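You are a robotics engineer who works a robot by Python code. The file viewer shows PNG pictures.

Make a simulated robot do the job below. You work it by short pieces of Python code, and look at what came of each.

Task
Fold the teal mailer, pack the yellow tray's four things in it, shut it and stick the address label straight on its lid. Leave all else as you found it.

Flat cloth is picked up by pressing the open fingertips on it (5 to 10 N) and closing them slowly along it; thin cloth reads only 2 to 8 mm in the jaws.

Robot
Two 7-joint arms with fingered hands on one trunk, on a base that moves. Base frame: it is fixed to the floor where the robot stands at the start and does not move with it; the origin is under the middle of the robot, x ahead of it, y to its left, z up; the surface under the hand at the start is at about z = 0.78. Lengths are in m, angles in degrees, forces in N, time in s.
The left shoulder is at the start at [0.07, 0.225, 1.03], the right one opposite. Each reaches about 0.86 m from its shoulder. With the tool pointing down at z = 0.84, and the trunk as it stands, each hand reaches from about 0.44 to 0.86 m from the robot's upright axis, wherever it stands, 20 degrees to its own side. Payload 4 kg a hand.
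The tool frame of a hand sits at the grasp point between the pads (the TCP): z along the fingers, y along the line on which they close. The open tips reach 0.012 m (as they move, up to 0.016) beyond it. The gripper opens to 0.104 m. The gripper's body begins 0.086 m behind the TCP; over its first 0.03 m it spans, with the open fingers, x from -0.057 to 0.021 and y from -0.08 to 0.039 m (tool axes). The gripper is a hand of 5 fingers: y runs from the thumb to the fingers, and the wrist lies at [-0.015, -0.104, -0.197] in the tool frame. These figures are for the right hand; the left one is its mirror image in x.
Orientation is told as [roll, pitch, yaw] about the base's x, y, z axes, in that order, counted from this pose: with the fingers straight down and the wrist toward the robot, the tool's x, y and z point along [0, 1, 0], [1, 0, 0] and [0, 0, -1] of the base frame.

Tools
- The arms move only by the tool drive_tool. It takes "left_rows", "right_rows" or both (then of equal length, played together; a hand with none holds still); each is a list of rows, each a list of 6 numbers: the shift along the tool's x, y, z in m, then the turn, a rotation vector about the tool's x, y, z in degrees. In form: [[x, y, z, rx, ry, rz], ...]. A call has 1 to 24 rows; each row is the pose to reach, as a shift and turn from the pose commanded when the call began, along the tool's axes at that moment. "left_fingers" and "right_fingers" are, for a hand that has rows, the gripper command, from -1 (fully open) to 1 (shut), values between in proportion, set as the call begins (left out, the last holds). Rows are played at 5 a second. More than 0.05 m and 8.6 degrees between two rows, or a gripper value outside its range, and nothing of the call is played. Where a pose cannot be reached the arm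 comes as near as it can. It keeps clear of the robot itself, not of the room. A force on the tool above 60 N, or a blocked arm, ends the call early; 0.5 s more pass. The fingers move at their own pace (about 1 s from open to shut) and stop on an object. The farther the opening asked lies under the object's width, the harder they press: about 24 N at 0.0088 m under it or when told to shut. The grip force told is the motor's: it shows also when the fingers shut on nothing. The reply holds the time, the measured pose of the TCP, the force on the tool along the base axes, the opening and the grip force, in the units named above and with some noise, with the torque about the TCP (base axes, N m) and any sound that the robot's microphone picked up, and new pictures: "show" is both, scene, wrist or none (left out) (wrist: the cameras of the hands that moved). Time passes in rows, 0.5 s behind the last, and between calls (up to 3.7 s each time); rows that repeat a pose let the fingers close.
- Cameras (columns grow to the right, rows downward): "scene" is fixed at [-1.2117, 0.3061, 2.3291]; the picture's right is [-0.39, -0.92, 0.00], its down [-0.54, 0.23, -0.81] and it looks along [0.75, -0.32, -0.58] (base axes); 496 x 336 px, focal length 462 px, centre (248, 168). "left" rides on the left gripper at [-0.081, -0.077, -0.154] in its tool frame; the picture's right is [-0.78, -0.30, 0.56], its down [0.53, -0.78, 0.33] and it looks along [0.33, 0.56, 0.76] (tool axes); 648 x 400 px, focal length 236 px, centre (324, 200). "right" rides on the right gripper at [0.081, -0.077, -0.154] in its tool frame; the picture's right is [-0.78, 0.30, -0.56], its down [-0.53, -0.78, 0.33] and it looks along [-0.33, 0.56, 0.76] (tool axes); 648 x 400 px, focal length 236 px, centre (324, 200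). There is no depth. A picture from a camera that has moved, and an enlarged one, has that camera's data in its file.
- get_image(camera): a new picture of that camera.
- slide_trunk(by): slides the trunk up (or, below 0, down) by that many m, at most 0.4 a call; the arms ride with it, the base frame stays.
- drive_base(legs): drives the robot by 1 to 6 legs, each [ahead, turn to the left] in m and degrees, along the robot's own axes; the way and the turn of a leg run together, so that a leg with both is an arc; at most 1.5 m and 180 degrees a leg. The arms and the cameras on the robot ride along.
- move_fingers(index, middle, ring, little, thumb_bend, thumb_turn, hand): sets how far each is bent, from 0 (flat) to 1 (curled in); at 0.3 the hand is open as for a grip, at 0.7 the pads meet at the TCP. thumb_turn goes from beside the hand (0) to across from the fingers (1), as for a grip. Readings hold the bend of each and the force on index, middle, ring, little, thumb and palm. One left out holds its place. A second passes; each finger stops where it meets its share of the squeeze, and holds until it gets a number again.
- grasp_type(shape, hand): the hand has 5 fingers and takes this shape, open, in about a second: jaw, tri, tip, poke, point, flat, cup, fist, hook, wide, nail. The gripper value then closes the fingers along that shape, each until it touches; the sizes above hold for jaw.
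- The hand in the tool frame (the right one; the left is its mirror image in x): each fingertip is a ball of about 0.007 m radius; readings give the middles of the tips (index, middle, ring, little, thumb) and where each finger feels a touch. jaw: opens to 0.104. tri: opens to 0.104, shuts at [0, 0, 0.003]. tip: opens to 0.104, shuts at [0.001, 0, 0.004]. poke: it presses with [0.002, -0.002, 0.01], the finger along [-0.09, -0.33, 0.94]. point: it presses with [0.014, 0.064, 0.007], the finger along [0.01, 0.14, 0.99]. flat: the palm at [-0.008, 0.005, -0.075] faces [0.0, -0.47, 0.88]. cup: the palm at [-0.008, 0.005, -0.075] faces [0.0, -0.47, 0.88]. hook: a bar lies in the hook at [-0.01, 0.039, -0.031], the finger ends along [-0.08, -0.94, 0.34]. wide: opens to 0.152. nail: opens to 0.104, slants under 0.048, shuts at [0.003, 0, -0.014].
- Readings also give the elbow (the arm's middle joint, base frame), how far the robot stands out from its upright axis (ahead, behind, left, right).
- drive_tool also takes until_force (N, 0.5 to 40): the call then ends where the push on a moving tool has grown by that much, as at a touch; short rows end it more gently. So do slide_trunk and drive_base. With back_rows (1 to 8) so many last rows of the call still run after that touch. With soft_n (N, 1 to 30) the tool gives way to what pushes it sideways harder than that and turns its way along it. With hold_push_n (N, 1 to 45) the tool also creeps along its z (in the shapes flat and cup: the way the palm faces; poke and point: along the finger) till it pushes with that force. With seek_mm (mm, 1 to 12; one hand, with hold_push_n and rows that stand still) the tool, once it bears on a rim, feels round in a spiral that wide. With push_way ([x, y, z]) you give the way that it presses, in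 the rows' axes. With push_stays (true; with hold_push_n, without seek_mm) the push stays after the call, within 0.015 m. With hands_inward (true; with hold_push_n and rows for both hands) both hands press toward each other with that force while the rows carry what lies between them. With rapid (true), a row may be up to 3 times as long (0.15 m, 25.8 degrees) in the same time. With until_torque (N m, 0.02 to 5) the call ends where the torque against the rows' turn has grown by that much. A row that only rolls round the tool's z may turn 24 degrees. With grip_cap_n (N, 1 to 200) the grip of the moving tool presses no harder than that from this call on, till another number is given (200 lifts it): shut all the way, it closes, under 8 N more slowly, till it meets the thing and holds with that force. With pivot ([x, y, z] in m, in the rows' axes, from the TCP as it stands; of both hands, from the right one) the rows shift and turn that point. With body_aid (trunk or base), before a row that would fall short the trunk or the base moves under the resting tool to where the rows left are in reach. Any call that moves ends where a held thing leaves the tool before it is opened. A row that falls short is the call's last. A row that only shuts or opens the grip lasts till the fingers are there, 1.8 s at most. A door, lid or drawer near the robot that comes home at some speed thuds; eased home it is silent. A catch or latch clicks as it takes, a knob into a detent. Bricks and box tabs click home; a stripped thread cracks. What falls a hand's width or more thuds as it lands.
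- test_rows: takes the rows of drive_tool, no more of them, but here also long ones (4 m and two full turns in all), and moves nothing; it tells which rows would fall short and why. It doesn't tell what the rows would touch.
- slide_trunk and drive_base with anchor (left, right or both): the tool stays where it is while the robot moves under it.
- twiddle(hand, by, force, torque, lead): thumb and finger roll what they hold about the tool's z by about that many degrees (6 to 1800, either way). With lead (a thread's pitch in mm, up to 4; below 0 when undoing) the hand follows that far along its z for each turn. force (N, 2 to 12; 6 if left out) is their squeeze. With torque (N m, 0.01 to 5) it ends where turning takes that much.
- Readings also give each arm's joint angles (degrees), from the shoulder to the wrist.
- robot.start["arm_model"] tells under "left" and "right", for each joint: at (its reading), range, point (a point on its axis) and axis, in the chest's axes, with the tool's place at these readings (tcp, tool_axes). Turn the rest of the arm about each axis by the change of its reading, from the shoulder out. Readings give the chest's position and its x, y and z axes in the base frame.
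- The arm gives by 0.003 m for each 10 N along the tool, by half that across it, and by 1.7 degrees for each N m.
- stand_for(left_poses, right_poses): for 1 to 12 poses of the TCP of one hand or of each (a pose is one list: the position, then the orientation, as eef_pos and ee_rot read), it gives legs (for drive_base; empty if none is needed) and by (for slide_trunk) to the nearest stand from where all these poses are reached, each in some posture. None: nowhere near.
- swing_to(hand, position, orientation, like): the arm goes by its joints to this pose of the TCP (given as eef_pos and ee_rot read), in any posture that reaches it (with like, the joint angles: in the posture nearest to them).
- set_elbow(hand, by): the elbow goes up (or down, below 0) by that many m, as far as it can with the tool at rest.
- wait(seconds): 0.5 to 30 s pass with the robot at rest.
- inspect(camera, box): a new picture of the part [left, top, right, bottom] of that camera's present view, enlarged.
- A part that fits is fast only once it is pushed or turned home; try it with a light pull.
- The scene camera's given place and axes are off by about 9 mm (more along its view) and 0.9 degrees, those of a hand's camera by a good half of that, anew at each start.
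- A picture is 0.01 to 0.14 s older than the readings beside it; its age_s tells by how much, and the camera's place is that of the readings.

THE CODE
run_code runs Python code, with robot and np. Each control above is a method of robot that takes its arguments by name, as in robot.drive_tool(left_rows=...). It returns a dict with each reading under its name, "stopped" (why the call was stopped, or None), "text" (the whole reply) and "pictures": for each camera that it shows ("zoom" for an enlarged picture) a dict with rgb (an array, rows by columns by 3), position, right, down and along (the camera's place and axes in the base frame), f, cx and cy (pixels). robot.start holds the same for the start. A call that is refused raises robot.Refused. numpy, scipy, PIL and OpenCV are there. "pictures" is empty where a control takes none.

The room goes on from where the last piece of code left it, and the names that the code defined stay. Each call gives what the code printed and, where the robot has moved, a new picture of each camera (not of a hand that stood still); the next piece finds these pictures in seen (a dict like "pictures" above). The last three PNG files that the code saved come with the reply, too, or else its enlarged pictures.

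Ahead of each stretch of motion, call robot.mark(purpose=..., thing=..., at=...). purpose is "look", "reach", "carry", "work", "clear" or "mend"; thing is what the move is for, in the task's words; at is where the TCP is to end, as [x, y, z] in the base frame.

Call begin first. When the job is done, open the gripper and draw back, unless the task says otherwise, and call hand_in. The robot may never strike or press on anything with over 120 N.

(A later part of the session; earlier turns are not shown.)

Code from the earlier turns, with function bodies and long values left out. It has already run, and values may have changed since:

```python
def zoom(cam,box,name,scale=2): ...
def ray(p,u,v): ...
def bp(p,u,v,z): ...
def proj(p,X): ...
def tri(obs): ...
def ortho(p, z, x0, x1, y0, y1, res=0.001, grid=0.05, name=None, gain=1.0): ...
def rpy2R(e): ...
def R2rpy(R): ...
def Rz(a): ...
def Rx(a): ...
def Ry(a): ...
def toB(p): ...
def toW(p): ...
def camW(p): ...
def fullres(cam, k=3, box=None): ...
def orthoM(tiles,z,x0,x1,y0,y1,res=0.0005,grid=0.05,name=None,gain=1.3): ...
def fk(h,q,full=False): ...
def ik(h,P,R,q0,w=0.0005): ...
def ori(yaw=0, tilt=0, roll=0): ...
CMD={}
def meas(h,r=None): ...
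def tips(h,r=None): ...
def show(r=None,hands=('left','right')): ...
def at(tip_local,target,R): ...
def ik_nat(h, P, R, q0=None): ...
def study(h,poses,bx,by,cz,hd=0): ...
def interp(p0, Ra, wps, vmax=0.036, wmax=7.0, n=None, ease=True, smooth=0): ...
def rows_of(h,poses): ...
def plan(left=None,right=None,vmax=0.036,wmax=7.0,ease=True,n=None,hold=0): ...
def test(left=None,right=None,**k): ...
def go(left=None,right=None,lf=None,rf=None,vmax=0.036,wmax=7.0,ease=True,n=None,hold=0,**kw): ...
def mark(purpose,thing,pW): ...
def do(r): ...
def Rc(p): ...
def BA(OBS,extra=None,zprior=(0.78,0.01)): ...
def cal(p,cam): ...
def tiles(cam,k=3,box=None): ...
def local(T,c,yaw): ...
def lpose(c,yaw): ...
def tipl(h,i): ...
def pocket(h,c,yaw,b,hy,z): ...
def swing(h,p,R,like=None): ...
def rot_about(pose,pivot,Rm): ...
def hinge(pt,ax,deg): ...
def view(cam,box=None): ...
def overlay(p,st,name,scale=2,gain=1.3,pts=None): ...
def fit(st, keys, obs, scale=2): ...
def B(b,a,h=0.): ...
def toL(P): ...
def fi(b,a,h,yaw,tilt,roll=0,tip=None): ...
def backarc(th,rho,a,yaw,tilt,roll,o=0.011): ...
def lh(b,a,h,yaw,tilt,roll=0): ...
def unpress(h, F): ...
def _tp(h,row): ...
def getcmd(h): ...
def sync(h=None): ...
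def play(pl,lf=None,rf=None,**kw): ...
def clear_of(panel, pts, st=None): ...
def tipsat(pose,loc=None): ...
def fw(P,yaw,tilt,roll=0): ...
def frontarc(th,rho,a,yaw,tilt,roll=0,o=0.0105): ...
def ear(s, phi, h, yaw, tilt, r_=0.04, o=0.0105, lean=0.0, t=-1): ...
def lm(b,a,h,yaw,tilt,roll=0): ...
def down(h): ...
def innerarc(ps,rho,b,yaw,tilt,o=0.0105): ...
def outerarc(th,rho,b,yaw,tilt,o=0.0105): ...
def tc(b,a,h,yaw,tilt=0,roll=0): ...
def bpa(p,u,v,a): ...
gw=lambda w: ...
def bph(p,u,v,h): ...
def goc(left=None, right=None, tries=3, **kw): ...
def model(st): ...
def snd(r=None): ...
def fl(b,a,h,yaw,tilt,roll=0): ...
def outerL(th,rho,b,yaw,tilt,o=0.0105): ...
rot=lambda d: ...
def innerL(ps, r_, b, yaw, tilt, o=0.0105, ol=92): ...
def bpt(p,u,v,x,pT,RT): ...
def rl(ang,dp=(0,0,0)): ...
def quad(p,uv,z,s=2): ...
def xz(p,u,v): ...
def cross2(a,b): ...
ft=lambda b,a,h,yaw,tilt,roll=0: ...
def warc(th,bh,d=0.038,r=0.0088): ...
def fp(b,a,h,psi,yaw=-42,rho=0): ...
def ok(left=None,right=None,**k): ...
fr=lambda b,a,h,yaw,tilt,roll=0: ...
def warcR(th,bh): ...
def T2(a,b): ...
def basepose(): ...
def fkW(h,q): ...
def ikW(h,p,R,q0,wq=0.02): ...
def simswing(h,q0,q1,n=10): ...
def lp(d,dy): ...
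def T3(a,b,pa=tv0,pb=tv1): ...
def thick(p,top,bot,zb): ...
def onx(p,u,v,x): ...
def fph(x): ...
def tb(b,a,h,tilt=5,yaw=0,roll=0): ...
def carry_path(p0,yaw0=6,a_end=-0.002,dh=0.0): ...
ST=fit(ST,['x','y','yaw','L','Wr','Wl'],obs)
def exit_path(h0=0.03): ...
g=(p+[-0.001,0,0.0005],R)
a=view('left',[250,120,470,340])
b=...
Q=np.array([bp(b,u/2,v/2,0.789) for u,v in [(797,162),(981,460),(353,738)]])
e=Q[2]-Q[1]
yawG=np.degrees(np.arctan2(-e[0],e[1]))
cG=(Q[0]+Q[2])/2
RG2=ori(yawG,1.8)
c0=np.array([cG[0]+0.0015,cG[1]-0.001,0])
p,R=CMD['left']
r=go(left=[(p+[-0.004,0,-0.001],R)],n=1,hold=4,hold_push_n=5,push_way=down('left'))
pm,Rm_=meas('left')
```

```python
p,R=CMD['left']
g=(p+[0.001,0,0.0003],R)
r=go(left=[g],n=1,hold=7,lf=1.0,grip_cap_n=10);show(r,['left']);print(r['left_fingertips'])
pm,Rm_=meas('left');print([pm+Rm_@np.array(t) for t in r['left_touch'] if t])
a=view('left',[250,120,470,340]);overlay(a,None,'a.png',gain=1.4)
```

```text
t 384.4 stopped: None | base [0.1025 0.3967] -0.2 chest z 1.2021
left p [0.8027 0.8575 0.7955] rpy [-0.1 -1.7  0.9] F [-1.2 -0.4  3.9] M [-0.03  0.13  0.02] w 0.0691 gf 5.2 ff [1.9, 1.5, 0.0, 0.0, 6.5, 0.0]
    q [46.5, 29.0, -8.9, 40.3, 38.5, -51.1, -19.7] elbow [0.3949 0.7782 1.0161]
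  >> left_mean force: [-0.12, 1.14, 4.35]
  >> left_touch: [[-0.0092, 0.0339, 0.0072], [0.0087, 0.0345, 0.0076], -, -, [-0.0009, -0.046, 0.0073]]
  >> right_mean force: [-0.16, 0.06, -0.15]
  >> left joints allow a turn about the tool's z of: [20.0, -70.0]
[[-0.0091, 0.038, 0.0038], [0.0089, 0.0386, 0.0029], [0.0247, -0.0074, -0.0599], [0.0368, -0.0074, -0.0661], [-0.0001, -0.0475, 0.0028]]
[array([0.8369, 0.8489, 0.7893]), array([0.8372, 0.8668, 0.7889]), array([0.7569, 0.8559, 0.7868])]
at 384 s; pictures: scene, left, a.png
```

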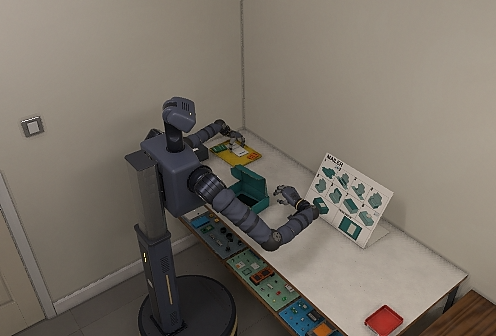

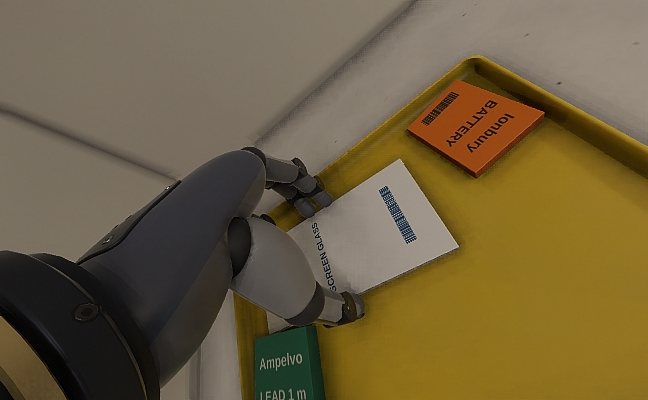

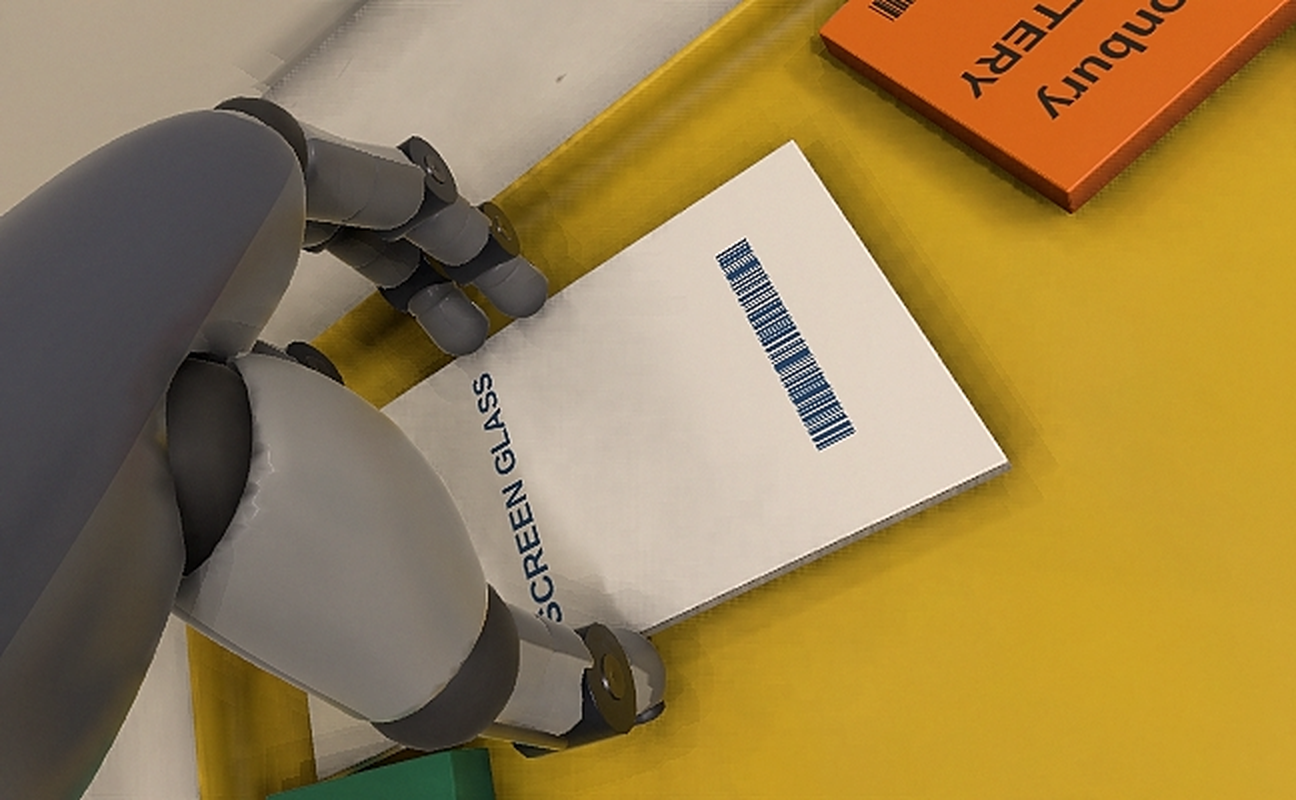

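```python
sync('left');p,R=CMD['left'];piv=tips('left')[4]
Rm=Rz(0.8)@Ry(-1.4)@Rz(-0.8)
g=(piv+Rm@(p-piv)+[0,0,0.0008],Rm@R)
r=go(left=[g],n=2,hold=5,grip_cap_n=14);show(r,['left']);print(r['left_fingertips'])
pm,Rm_=meas('left');print([pm+Rm_@np.array(t) for t in r['left_touch'] if t])
a=view('left',[250,120,470,340]);overlay(a,None,'a.png',gain=1.4)
```

```text
t 386.2 stopped: None | base [0.1025 0.3967] -0.2 chest z 1.2021
left p [0.8032 0.8578 0.7984] rpy [ 0.2 -3.1  1.1] F [-0.4 -0.4  3.5] M [0.02 0.1  0.01] w 0.0627 gf 13.6 ff [6.2, 6.7, 0.0, 0.1, 11.4, 0.0]
    q [45.2, 29.2, -8.5, 42.4, 38.6, -50.5, -19.1] elbow [0.3941 0.7795 1.0102]
  >> left_mean force: [0.32, 0.74, 3.61]
  >> left_touch: [[-0.012, 0.0362, 0.0113], [0.0075, 0.0372, 0.0114], -, -, [-0.0005, -0.0381, 0.0058]]
  >> right_mean force: [0.04, 0.09, -0.1]
  >> left joints allow a turn about the tool's z of: [20.0, -80.0]
[[-0.0089, 0.0347, 0.0041], [0.0088, 0.0382, 0.0037], [0.0248, -0.0051, -0.064], [0.0369, -0.0061, -0.0689], [-0.0005, -0.0433, 0.0032]]
[array([0.8401, 0.8466, 0.789 ]), array([0.8408, 0.8661, 0.7891]), array([0.7655, 0.8566, 0.7905])]
at 386 s; pictures: scene, left, a.png
```

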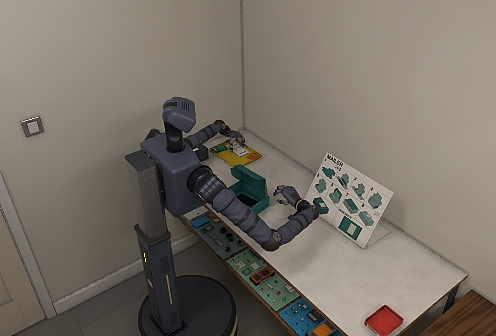

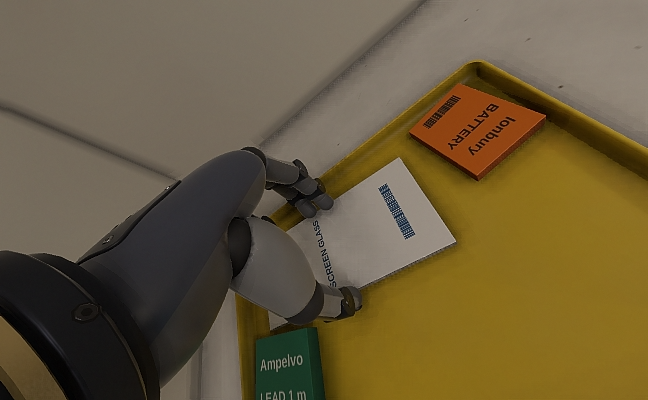

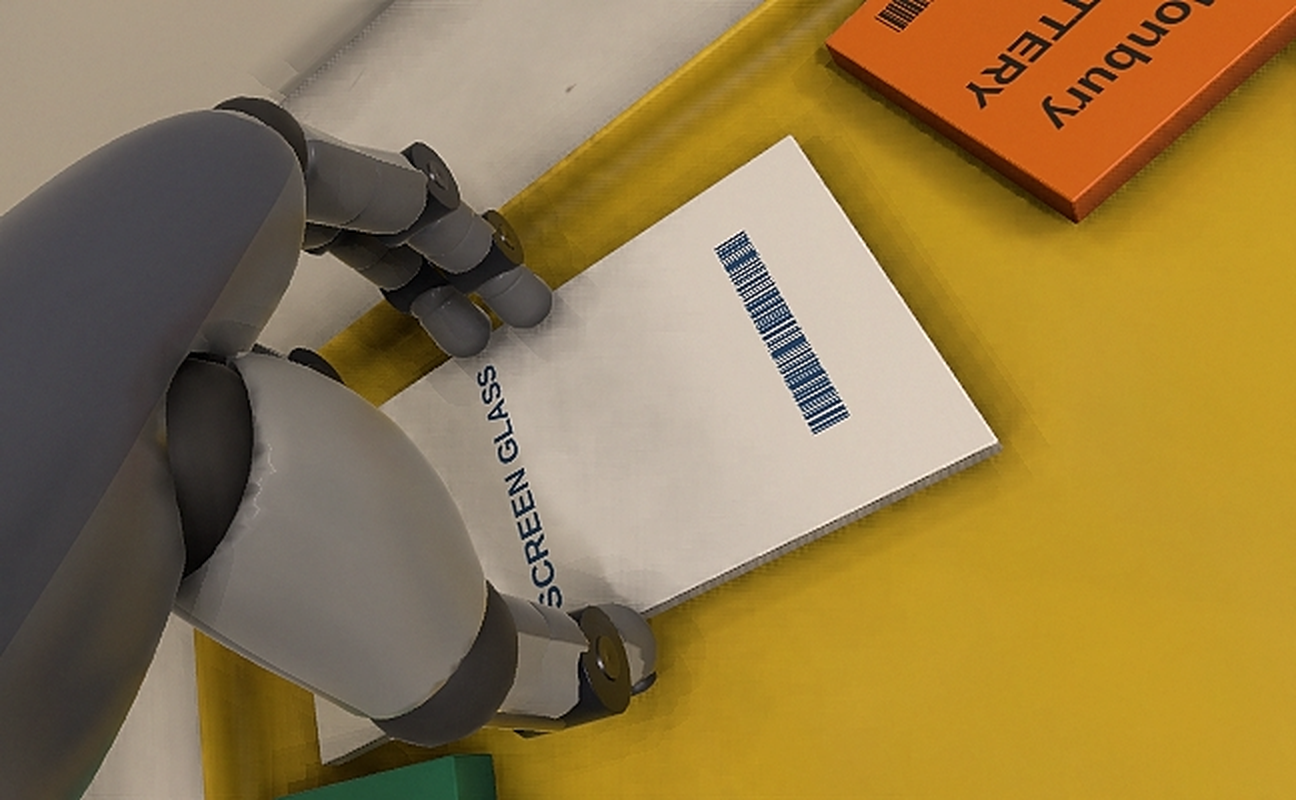

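```python
sync('left');p,R=CMD['left']
mark('carry','screen glass pack',B(0,0,0.02))
r=go(left=[(p+[0,0,0.018],R)],n=5);show(r,['left']);print(r['left_fingertips'])
a=view('left',[250,120,470,340]);overlay(a,None,'a.png',gain=1.4)
c=view('scene',[215,135,275,176]);overlay(c,None,'s.png',gain=1.4)
```

```text
t 387.6 stopped: None | base [0.1025 0.3967] -0.2 chest z 1.2015
left p [0.8046 0.8603 0.8143] rpy [ 0.1 -3.2  1. ] F [0.2 1.  0. ] M [ 0.01 -0.02  0.01] w 0.0559 gf 13.8 ff [4.7, 5.4, 0.0, 0.1, 12.5, 0.0]
    q [44.9, 30.1, -8.4, 45.6, 38.1, -53.1, -17.4] elbow [0.3899 0.7825 1.0131]
  >> left_touch: [[-0.0121, 0.0338, 0.0122], [0.0097, 0.0361, 0.0118], -, -, [0.005, -0.0401, 0.0113]]
  >> left joints allow a turn about the tool's z of: [20.0, -80.0]
[[-0.0083, 0.0328, 0.0038], [0.009, 0.0357, 0.0038], [0.0251, -0.0037, -0.0646], [0.0375, -0.0047, -0.0698], [0.0001, -0.0378, 0.003]]
at 388 s; pictures: scene, left, a.png, s.png
```

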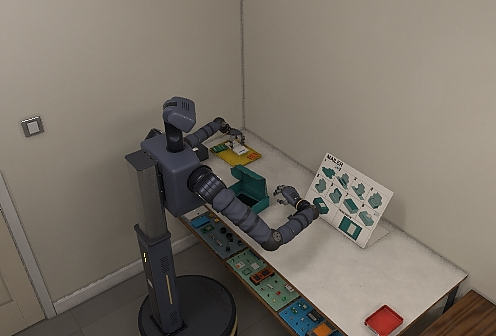

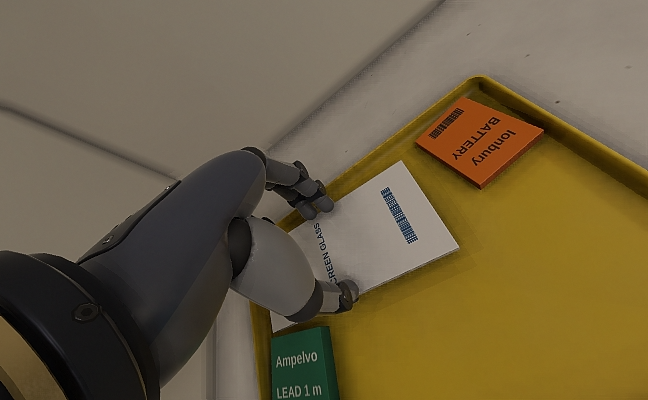

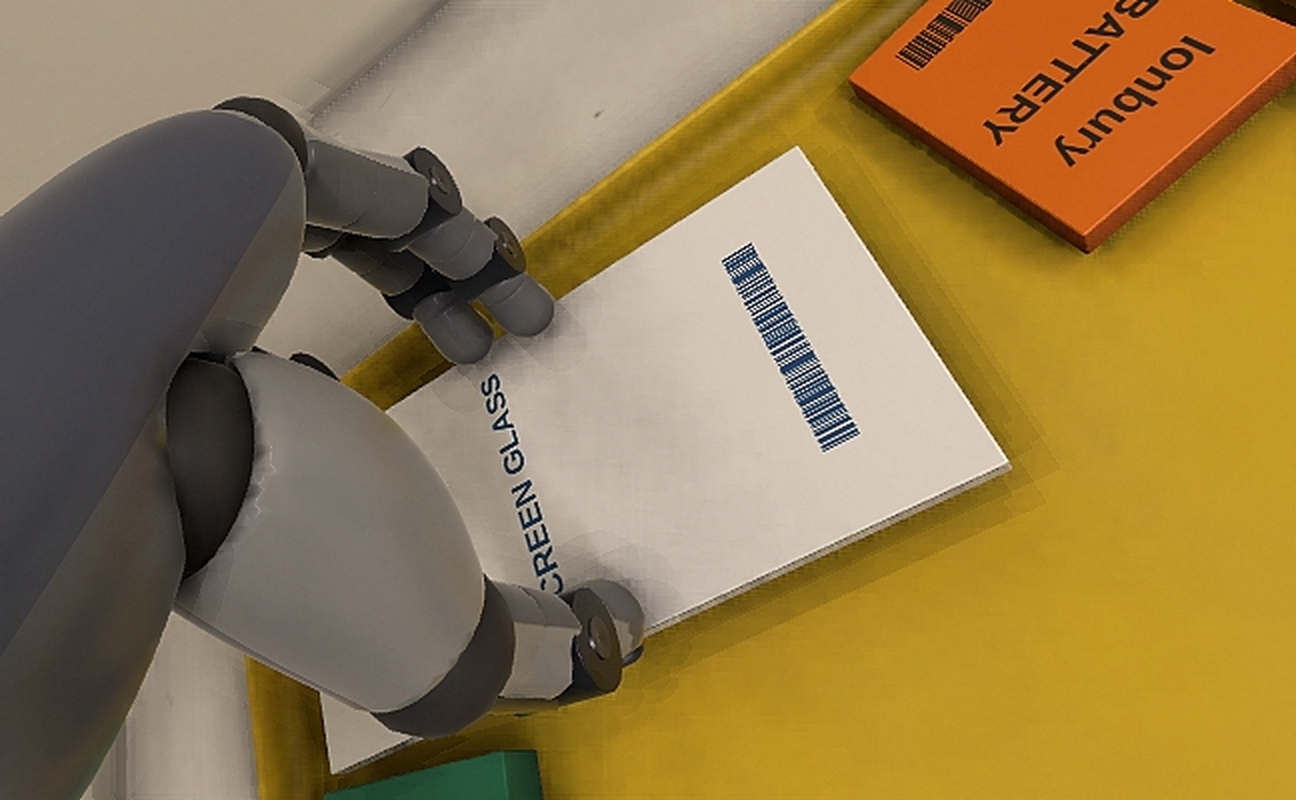

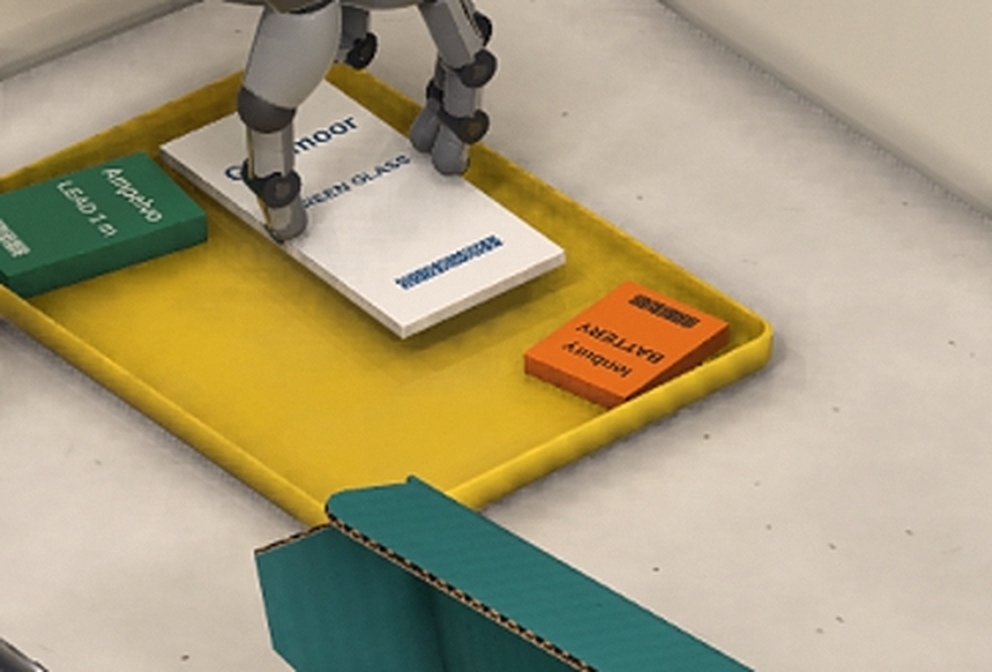

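```python
pm,Rm_=meas('left')
def onz(p,u,v,z):
    o,d=ray(p,u/2,v/2);n=Rm_[:,2];t=((pm+n*z)-o)@n/(d@n);return (Rm_.T@(o+t*d-pm)).round(4)
print(onz(a,798,146,0.0095),onz(a,1008,463,0.0095),onz(a,333,772,0.0095))
sync('left');p0=CMD['left'][0]
car=[(p0+[-0.02,-0.01,0.022],ori(2,2)),(np.array([0.68,0.785,0.86]),ori(8,1)),tb(0.035,0.275,0.085,1,10),tb(-0.03,0.2,0.088,0,14),tb(-0.052,0.14,0.088,1,13),tb(-0.054,0.06,0.088,3,7),tb(-0.045,-0.002,0.088,5,1)]
ins=[tb(-0.015,-0.002,0.086,5,0),tb(-0.004,-0.002,0.068,4,0),tb(0.004,-0.002,0.045,2,0),tb(0.004,-0.002,0.028,1,0)]
if ok(left=car+ins,n=24):
    r=go(left=car,n=21);show(r,['left'])
    pl=view('left',[150,60,560,360]);overlay(pl,ST,'l.png',gain=1.6)
    pr=view('right',[20,40,400,380]);overlay(pr,ST,'r.png',gain=1.3)
```

```text
[-0.0768  0.0293  0.0095] [-0.0749 -0.0448  0.0095] [ 0.0804 -0.0406  0.0095]
every row is in reach
t 392.2 stopped: None | base [0.1025 0.3967] -0.2 chest z 1.2024
left p [0.4893 0.4105 0.8697] rpy [-0.1 -5.1  8.1] F [-0.1 -0.9  0.1] M [-0.02 -0.03 -0.03] w 0.0559 gf 13.6 ff [4.2, 5.5, 0.0, 0.0, 10.5, 0.0]
    q [6.7, 2.0, -51.0, 127.0, -30.2, -104.2, 46.2] elbow [0.2255 0.6165 0.8756]
  >> left_touch: [[-0.0114, 0.0342, 0.012], [0.0094, 0.0342, 0.0108], -, -, [0.0065, -0.0396, 0.0105]]
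  >> left joints allow a turn about the tool's z of: [290.0, -20.0]
at 392 s; pictures: scene, left, l.png, r.png
```

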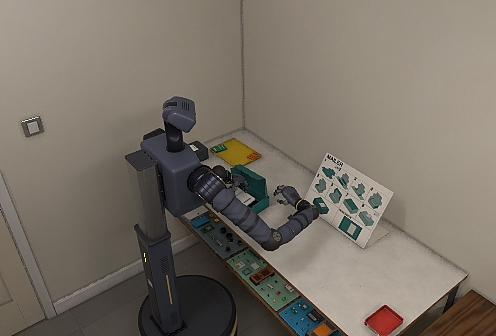

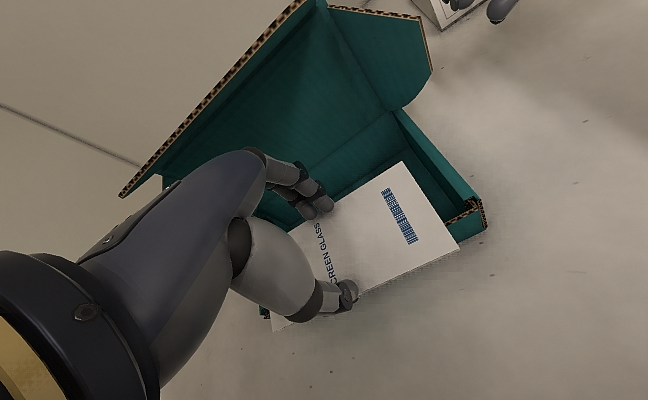

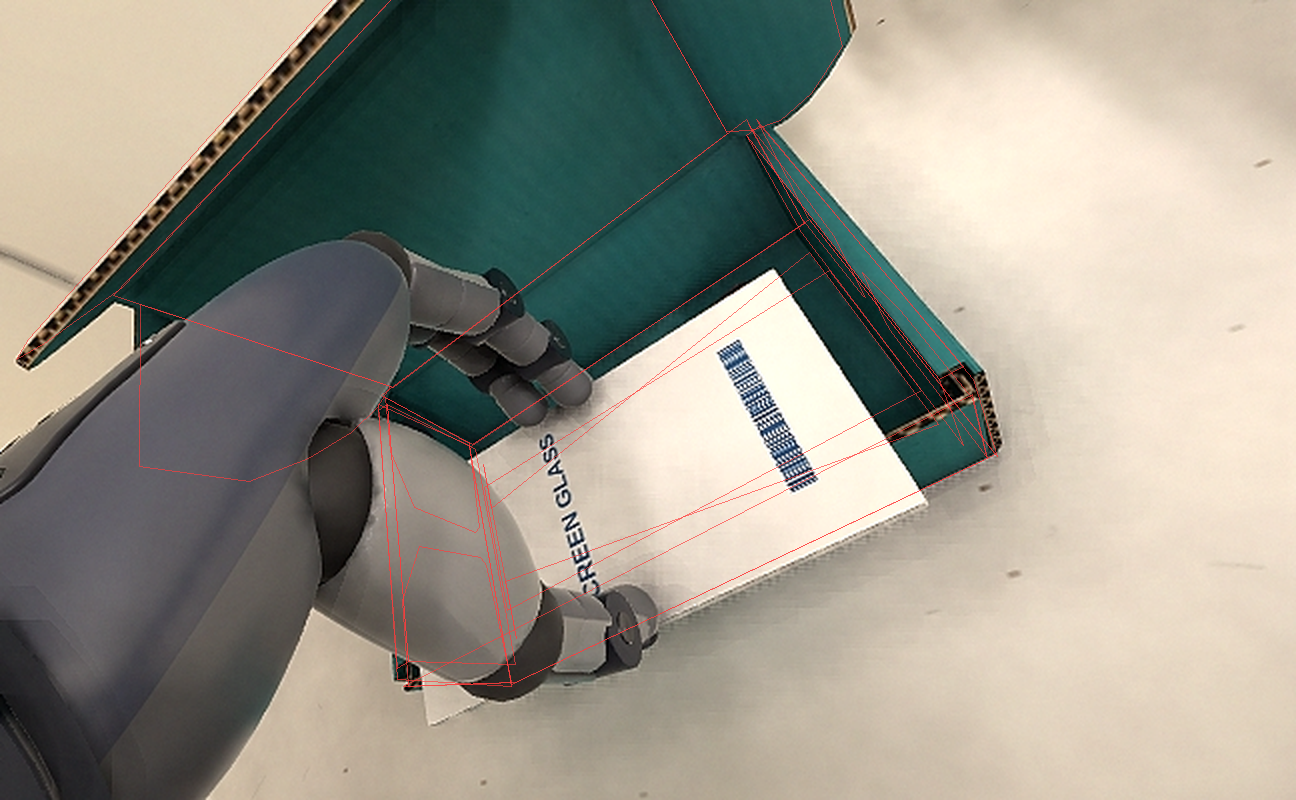

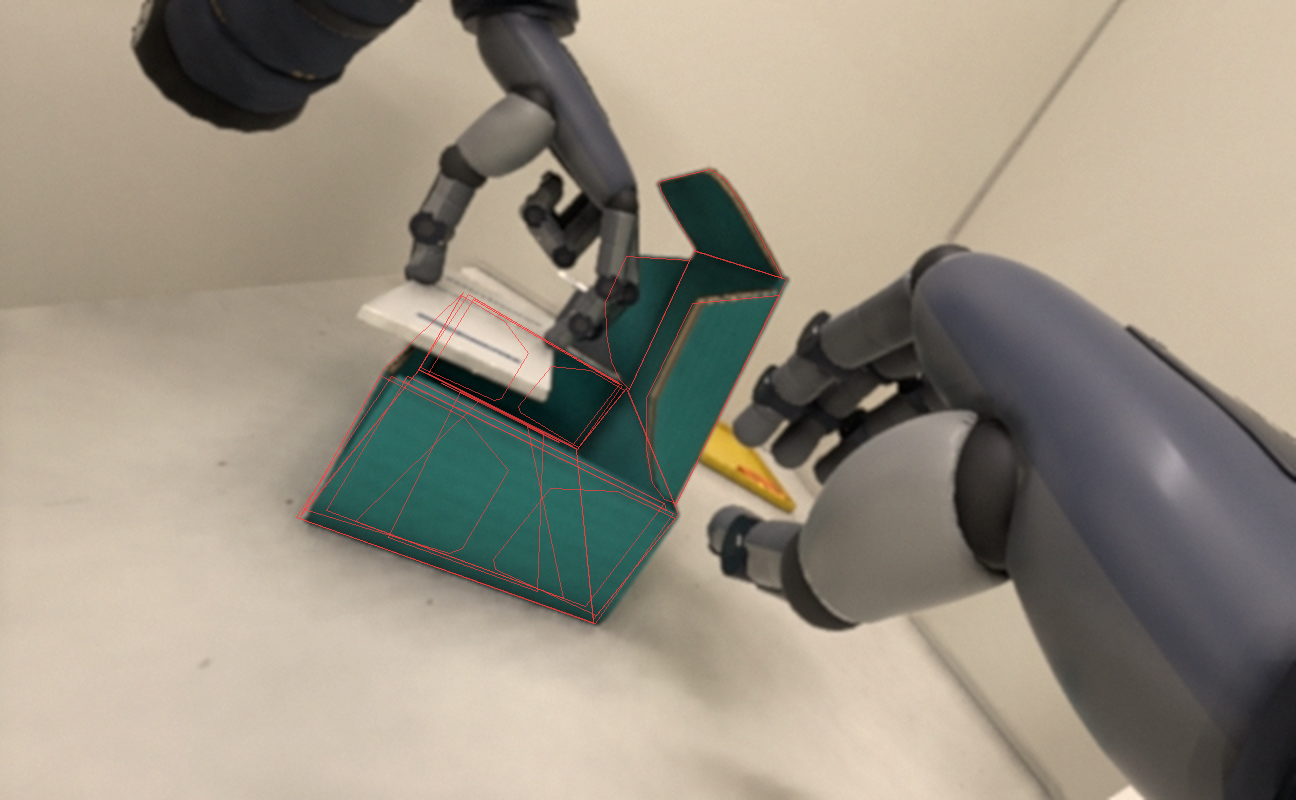

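```python
ins=[tb(-0.013,-0.002,0.086,5,1.5),tb(-0.003,-0.002,0.068,4,1.5),tb(0.005,-0.002,0.045,2,1.5),tb(0.005,-0.002,0.028,0.5,1.5)]
r=go(left=ins,n=8);show(r,['left'])
r=go(left=[tb(0.005,-0.002,0.018,0.5,1.5)],n=3,until_force=2,ease=False);sync('left');show(r,['left']);print(toL(meas('left')[0]))
pl=view('left',[150,60,560,360]);overlay(pl,ST,'l.png',gain=1.6)
```

```text
t 394.2 stopped: None | base [0.1025 0.3967] -0.2 chest z 1.2015
left p [0.5403 0.417  0.8103] rpy [-0.1 -0.5  8.5] F [-0.8  0.  -1. ] M [ 0.01 -0.01  0.05] w 0.0559 gf 13.7 ff [4.3, 6.2, 0.0, 0.0, 10.7, 0.1]
    q [8.9, 2.6, -43.7, 113.9, -21.4, -94.4, 47.3] elbow [0.2386 0.6206 0.8787]
  >> left_touch: [[-0.0113, 0.0338, 0.0125], [0.0089, 0.035, 0.0111], -, -, [0.0062, -0.0396, 0.0107]]
  >> left joints allow a turn about the tool's z of: [260.0, -20.0]
t 395.2 stopped: stopped in row 3 (left hand): the force on the tool changed by as much as was asked; the commanded pose now lies on the row's line, as far along as the tool got | base [0.1025 0.3967] -0.2 chest z 1.2015
left p [0.5384 0.4163 0.8086] rpy [-0.1 -0.6  8.5] F [ 0.5 -0.1  0. ] M [-0.01 -0.05  0.  ] w 0.0558 gf 13.1 ff [4.6, 5.5, 0.0, 0.0, 10.7, 0.0]
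    q [8.7, 2.7, -43.6, 113.6, -21.5, -93.9, 47.4] elbow [0.2368 0.6217 0.8769]
  >> left_touch: [[-0.0121, 0.0339, 0.0114], [0.0096, 0.0349, 0.0104], -, -, [0.0066, -0.0396, 0.0108]]
  >> left joints allow a turn about the tool's z of: [260.0, -20.0]
  >> stopped in row 3 (left hand): the force on the tool changed by as much as was asked; the commanded pose now lies on the row's line, as far along as the tool got
[ 0.0048 -0.0023  0.0261]
at 395 s; pictures: scene, left, l.png
```

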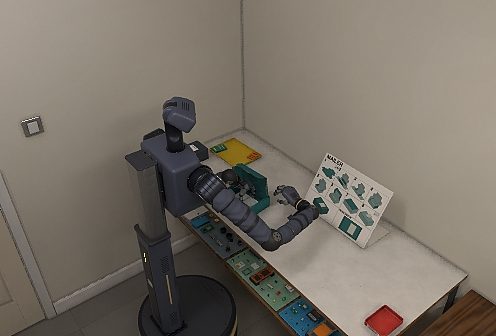

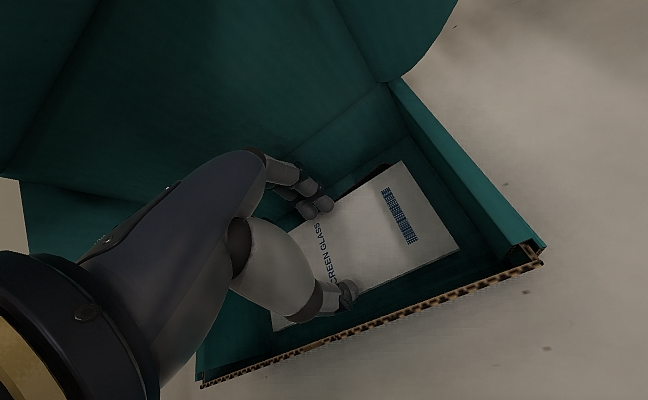

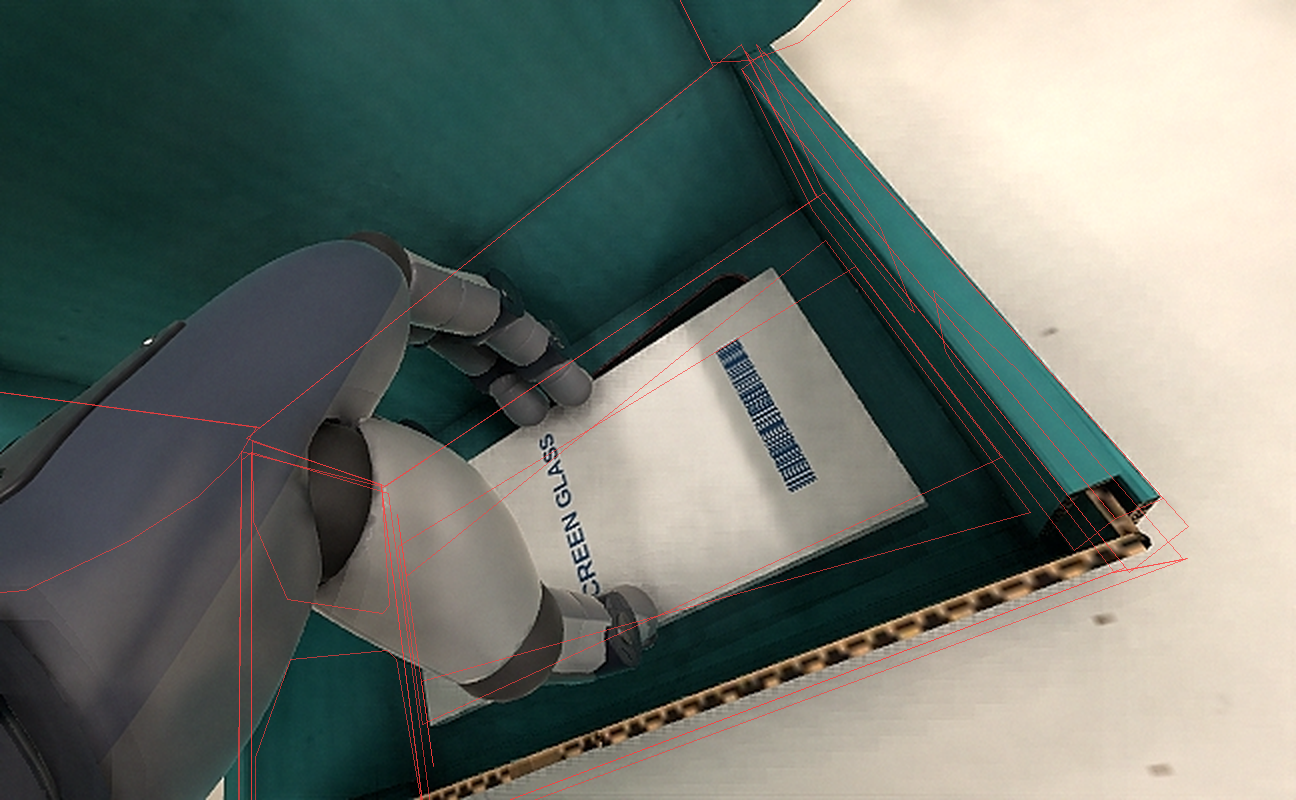

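```python
mark('clear','screen glass pack',tb(-0.045,0,0.09)[0])
r=goc(left=[tb(0.004,-0.002,0.026,1,1.5),tb(0.003,-0.002,0.033,2,1.5)],lf=gw(0.068),n=3);show(r,['left'])
pl=view('left',[150,60,560,360]);overlay(pl,ST,'l0.png',gain=1.6)
LP=(np.array([0.728,0.905,0.86]),ori(82,0))
ex=exit_path(0.045)[:-1]+[tb(0.04,0.27,0.085,0,22),(np.array([0.64,0.80,0.865]),ori(58,0)),LP]
if ok(left=ex,n=24):
    for P in ex[-3:]:
        q,e=ikW('left',*P,[45,50,-60,90,35,-80,80]);print(q.round(),fkW('left',q)[2][3].round(2),fkW('left',q)[2][5].round(2))
```

```text
t 396.3 stopped: None | base [0.1025 0.3967] -0.2 chest z 1.2015
left p [0.5358 0.4147 0.8156] rpy [-0.1 -1.7  8.6] F [-0.  -0.8  0.6] M [0.   0.   0.01] w 0.0691 gf 0.1 ff [0.0, 0.2, 0.0, 0.1, 0.0, 0.0]
    q [8.5, 2.8, -44.2, 115.1, -22.6, -94.5, 47.4] elbow [0.2357 0.6239 0.8772]
  >> left joints allow a turn about the tool's z of: [260.0, -20.0]
every row is in reach
[ 38.  66. -62. 131.  25. -88.  91.] [0.27 0.91 1.09] [0.44 0.65 1.06]
[ 45.  58. -56. 102.  31. -92.  95.] [0.31 0.89 1.08] [0.57 0.72 1.06]
[ 58.  44. -57.  60.  29. -89.  93.] [0.39 0.84 1.08] [0.7  0.8  1.06]
at 396 s; pictures: scene, left, l0.png
```

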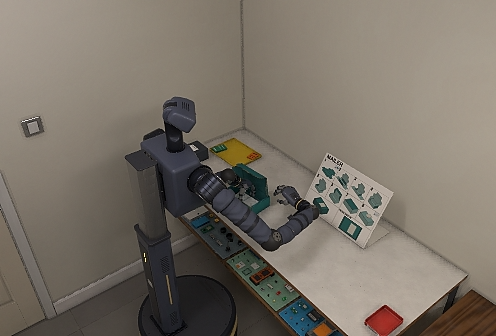

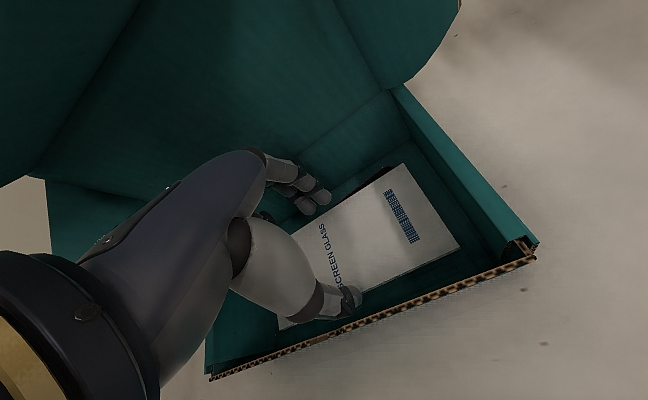

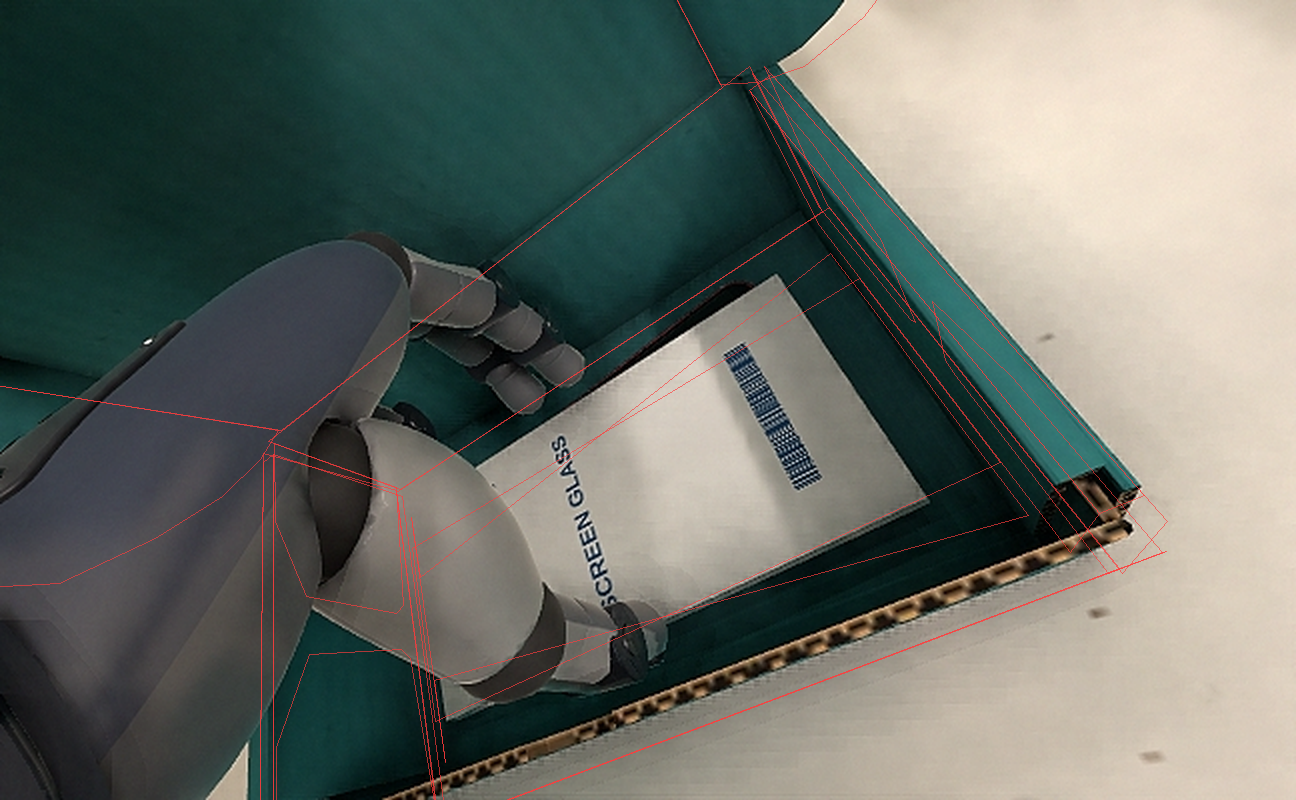

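```python
v1=view('right',[20,40,400,380]);overlay(v1,ST,'a.png',scale=2)
v2=view('scene',[150,40,400,220]);overlay(v2,ST,'b.png',scale=2)
v3=view('left');overlay(v3,ST,'c.png',scale=2)
show()
for p,R in ex: print(p,np.round(R2rpy(R),1))
```

```text
t 396.3 stopped: None | base [0.1025 0.3967] -0.2 chest z 1.2015
left p [0.5358 0.4147 0.8156] rpy [-0.1 -1.7  8.6] F [-0.  -0.8  0.6] M [0.   0.   0.01] w 0.0691 gf 0.1 ff [0.0, 0.2, 0.0, 0.1, 0.0, 0.0]
    q [8.5, 2.8, -44.2, 115.1, -22.6, -94.5, 47.4] elbow [0.2357 0.6239 0.8772]
right p [0.5973 0.2457 0.8953] rpy [ -0.1 -52.1  91.2] F [-0.7  0.5  1. ] M [-0.02  0.01  0.  ] w 0.0183 gf 0.1 ff [0.1, 0.0, 0.0, 0.1, 0.0, 0.0]
    q [30.4, 40.4, -36.8, 72.9, 139.9, -77.0, -97.3] elbow [ 0.3152 -0.0321  0.985 ]
  >> left joints allow a turn about the tool's z of: [260.0, -20.0]
[0.5338 0.4139 0.8275] [-0.  -4.  10.1]
[0.5308 0.4136 0.8445] [ 0.  -6.  10.1]
[0.5228 0.4136 0.8675] [  0.  -10.   10.1]
[0.488  0.4173 0.8725] [-0.  -9.  11.1]
[0.4723 0.4708 0.8725] [ 0.  -4.  15.1]
[0.4644 0.5504 0.8705] [ 0.  -1.  21.1]
[0.4788 0.6127 0.8705] [ 0.   0.  21.1]
[0.5396 0.6908 0.8675] [ 0.   0.  29.1]
[0.64  0.8   0.865] [ 0.  0. 58.]
[0.728 0.905 0.86 ] [ 0.  0. 82.]
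at 396 s; pictures: a.png, b.png, c.png
```

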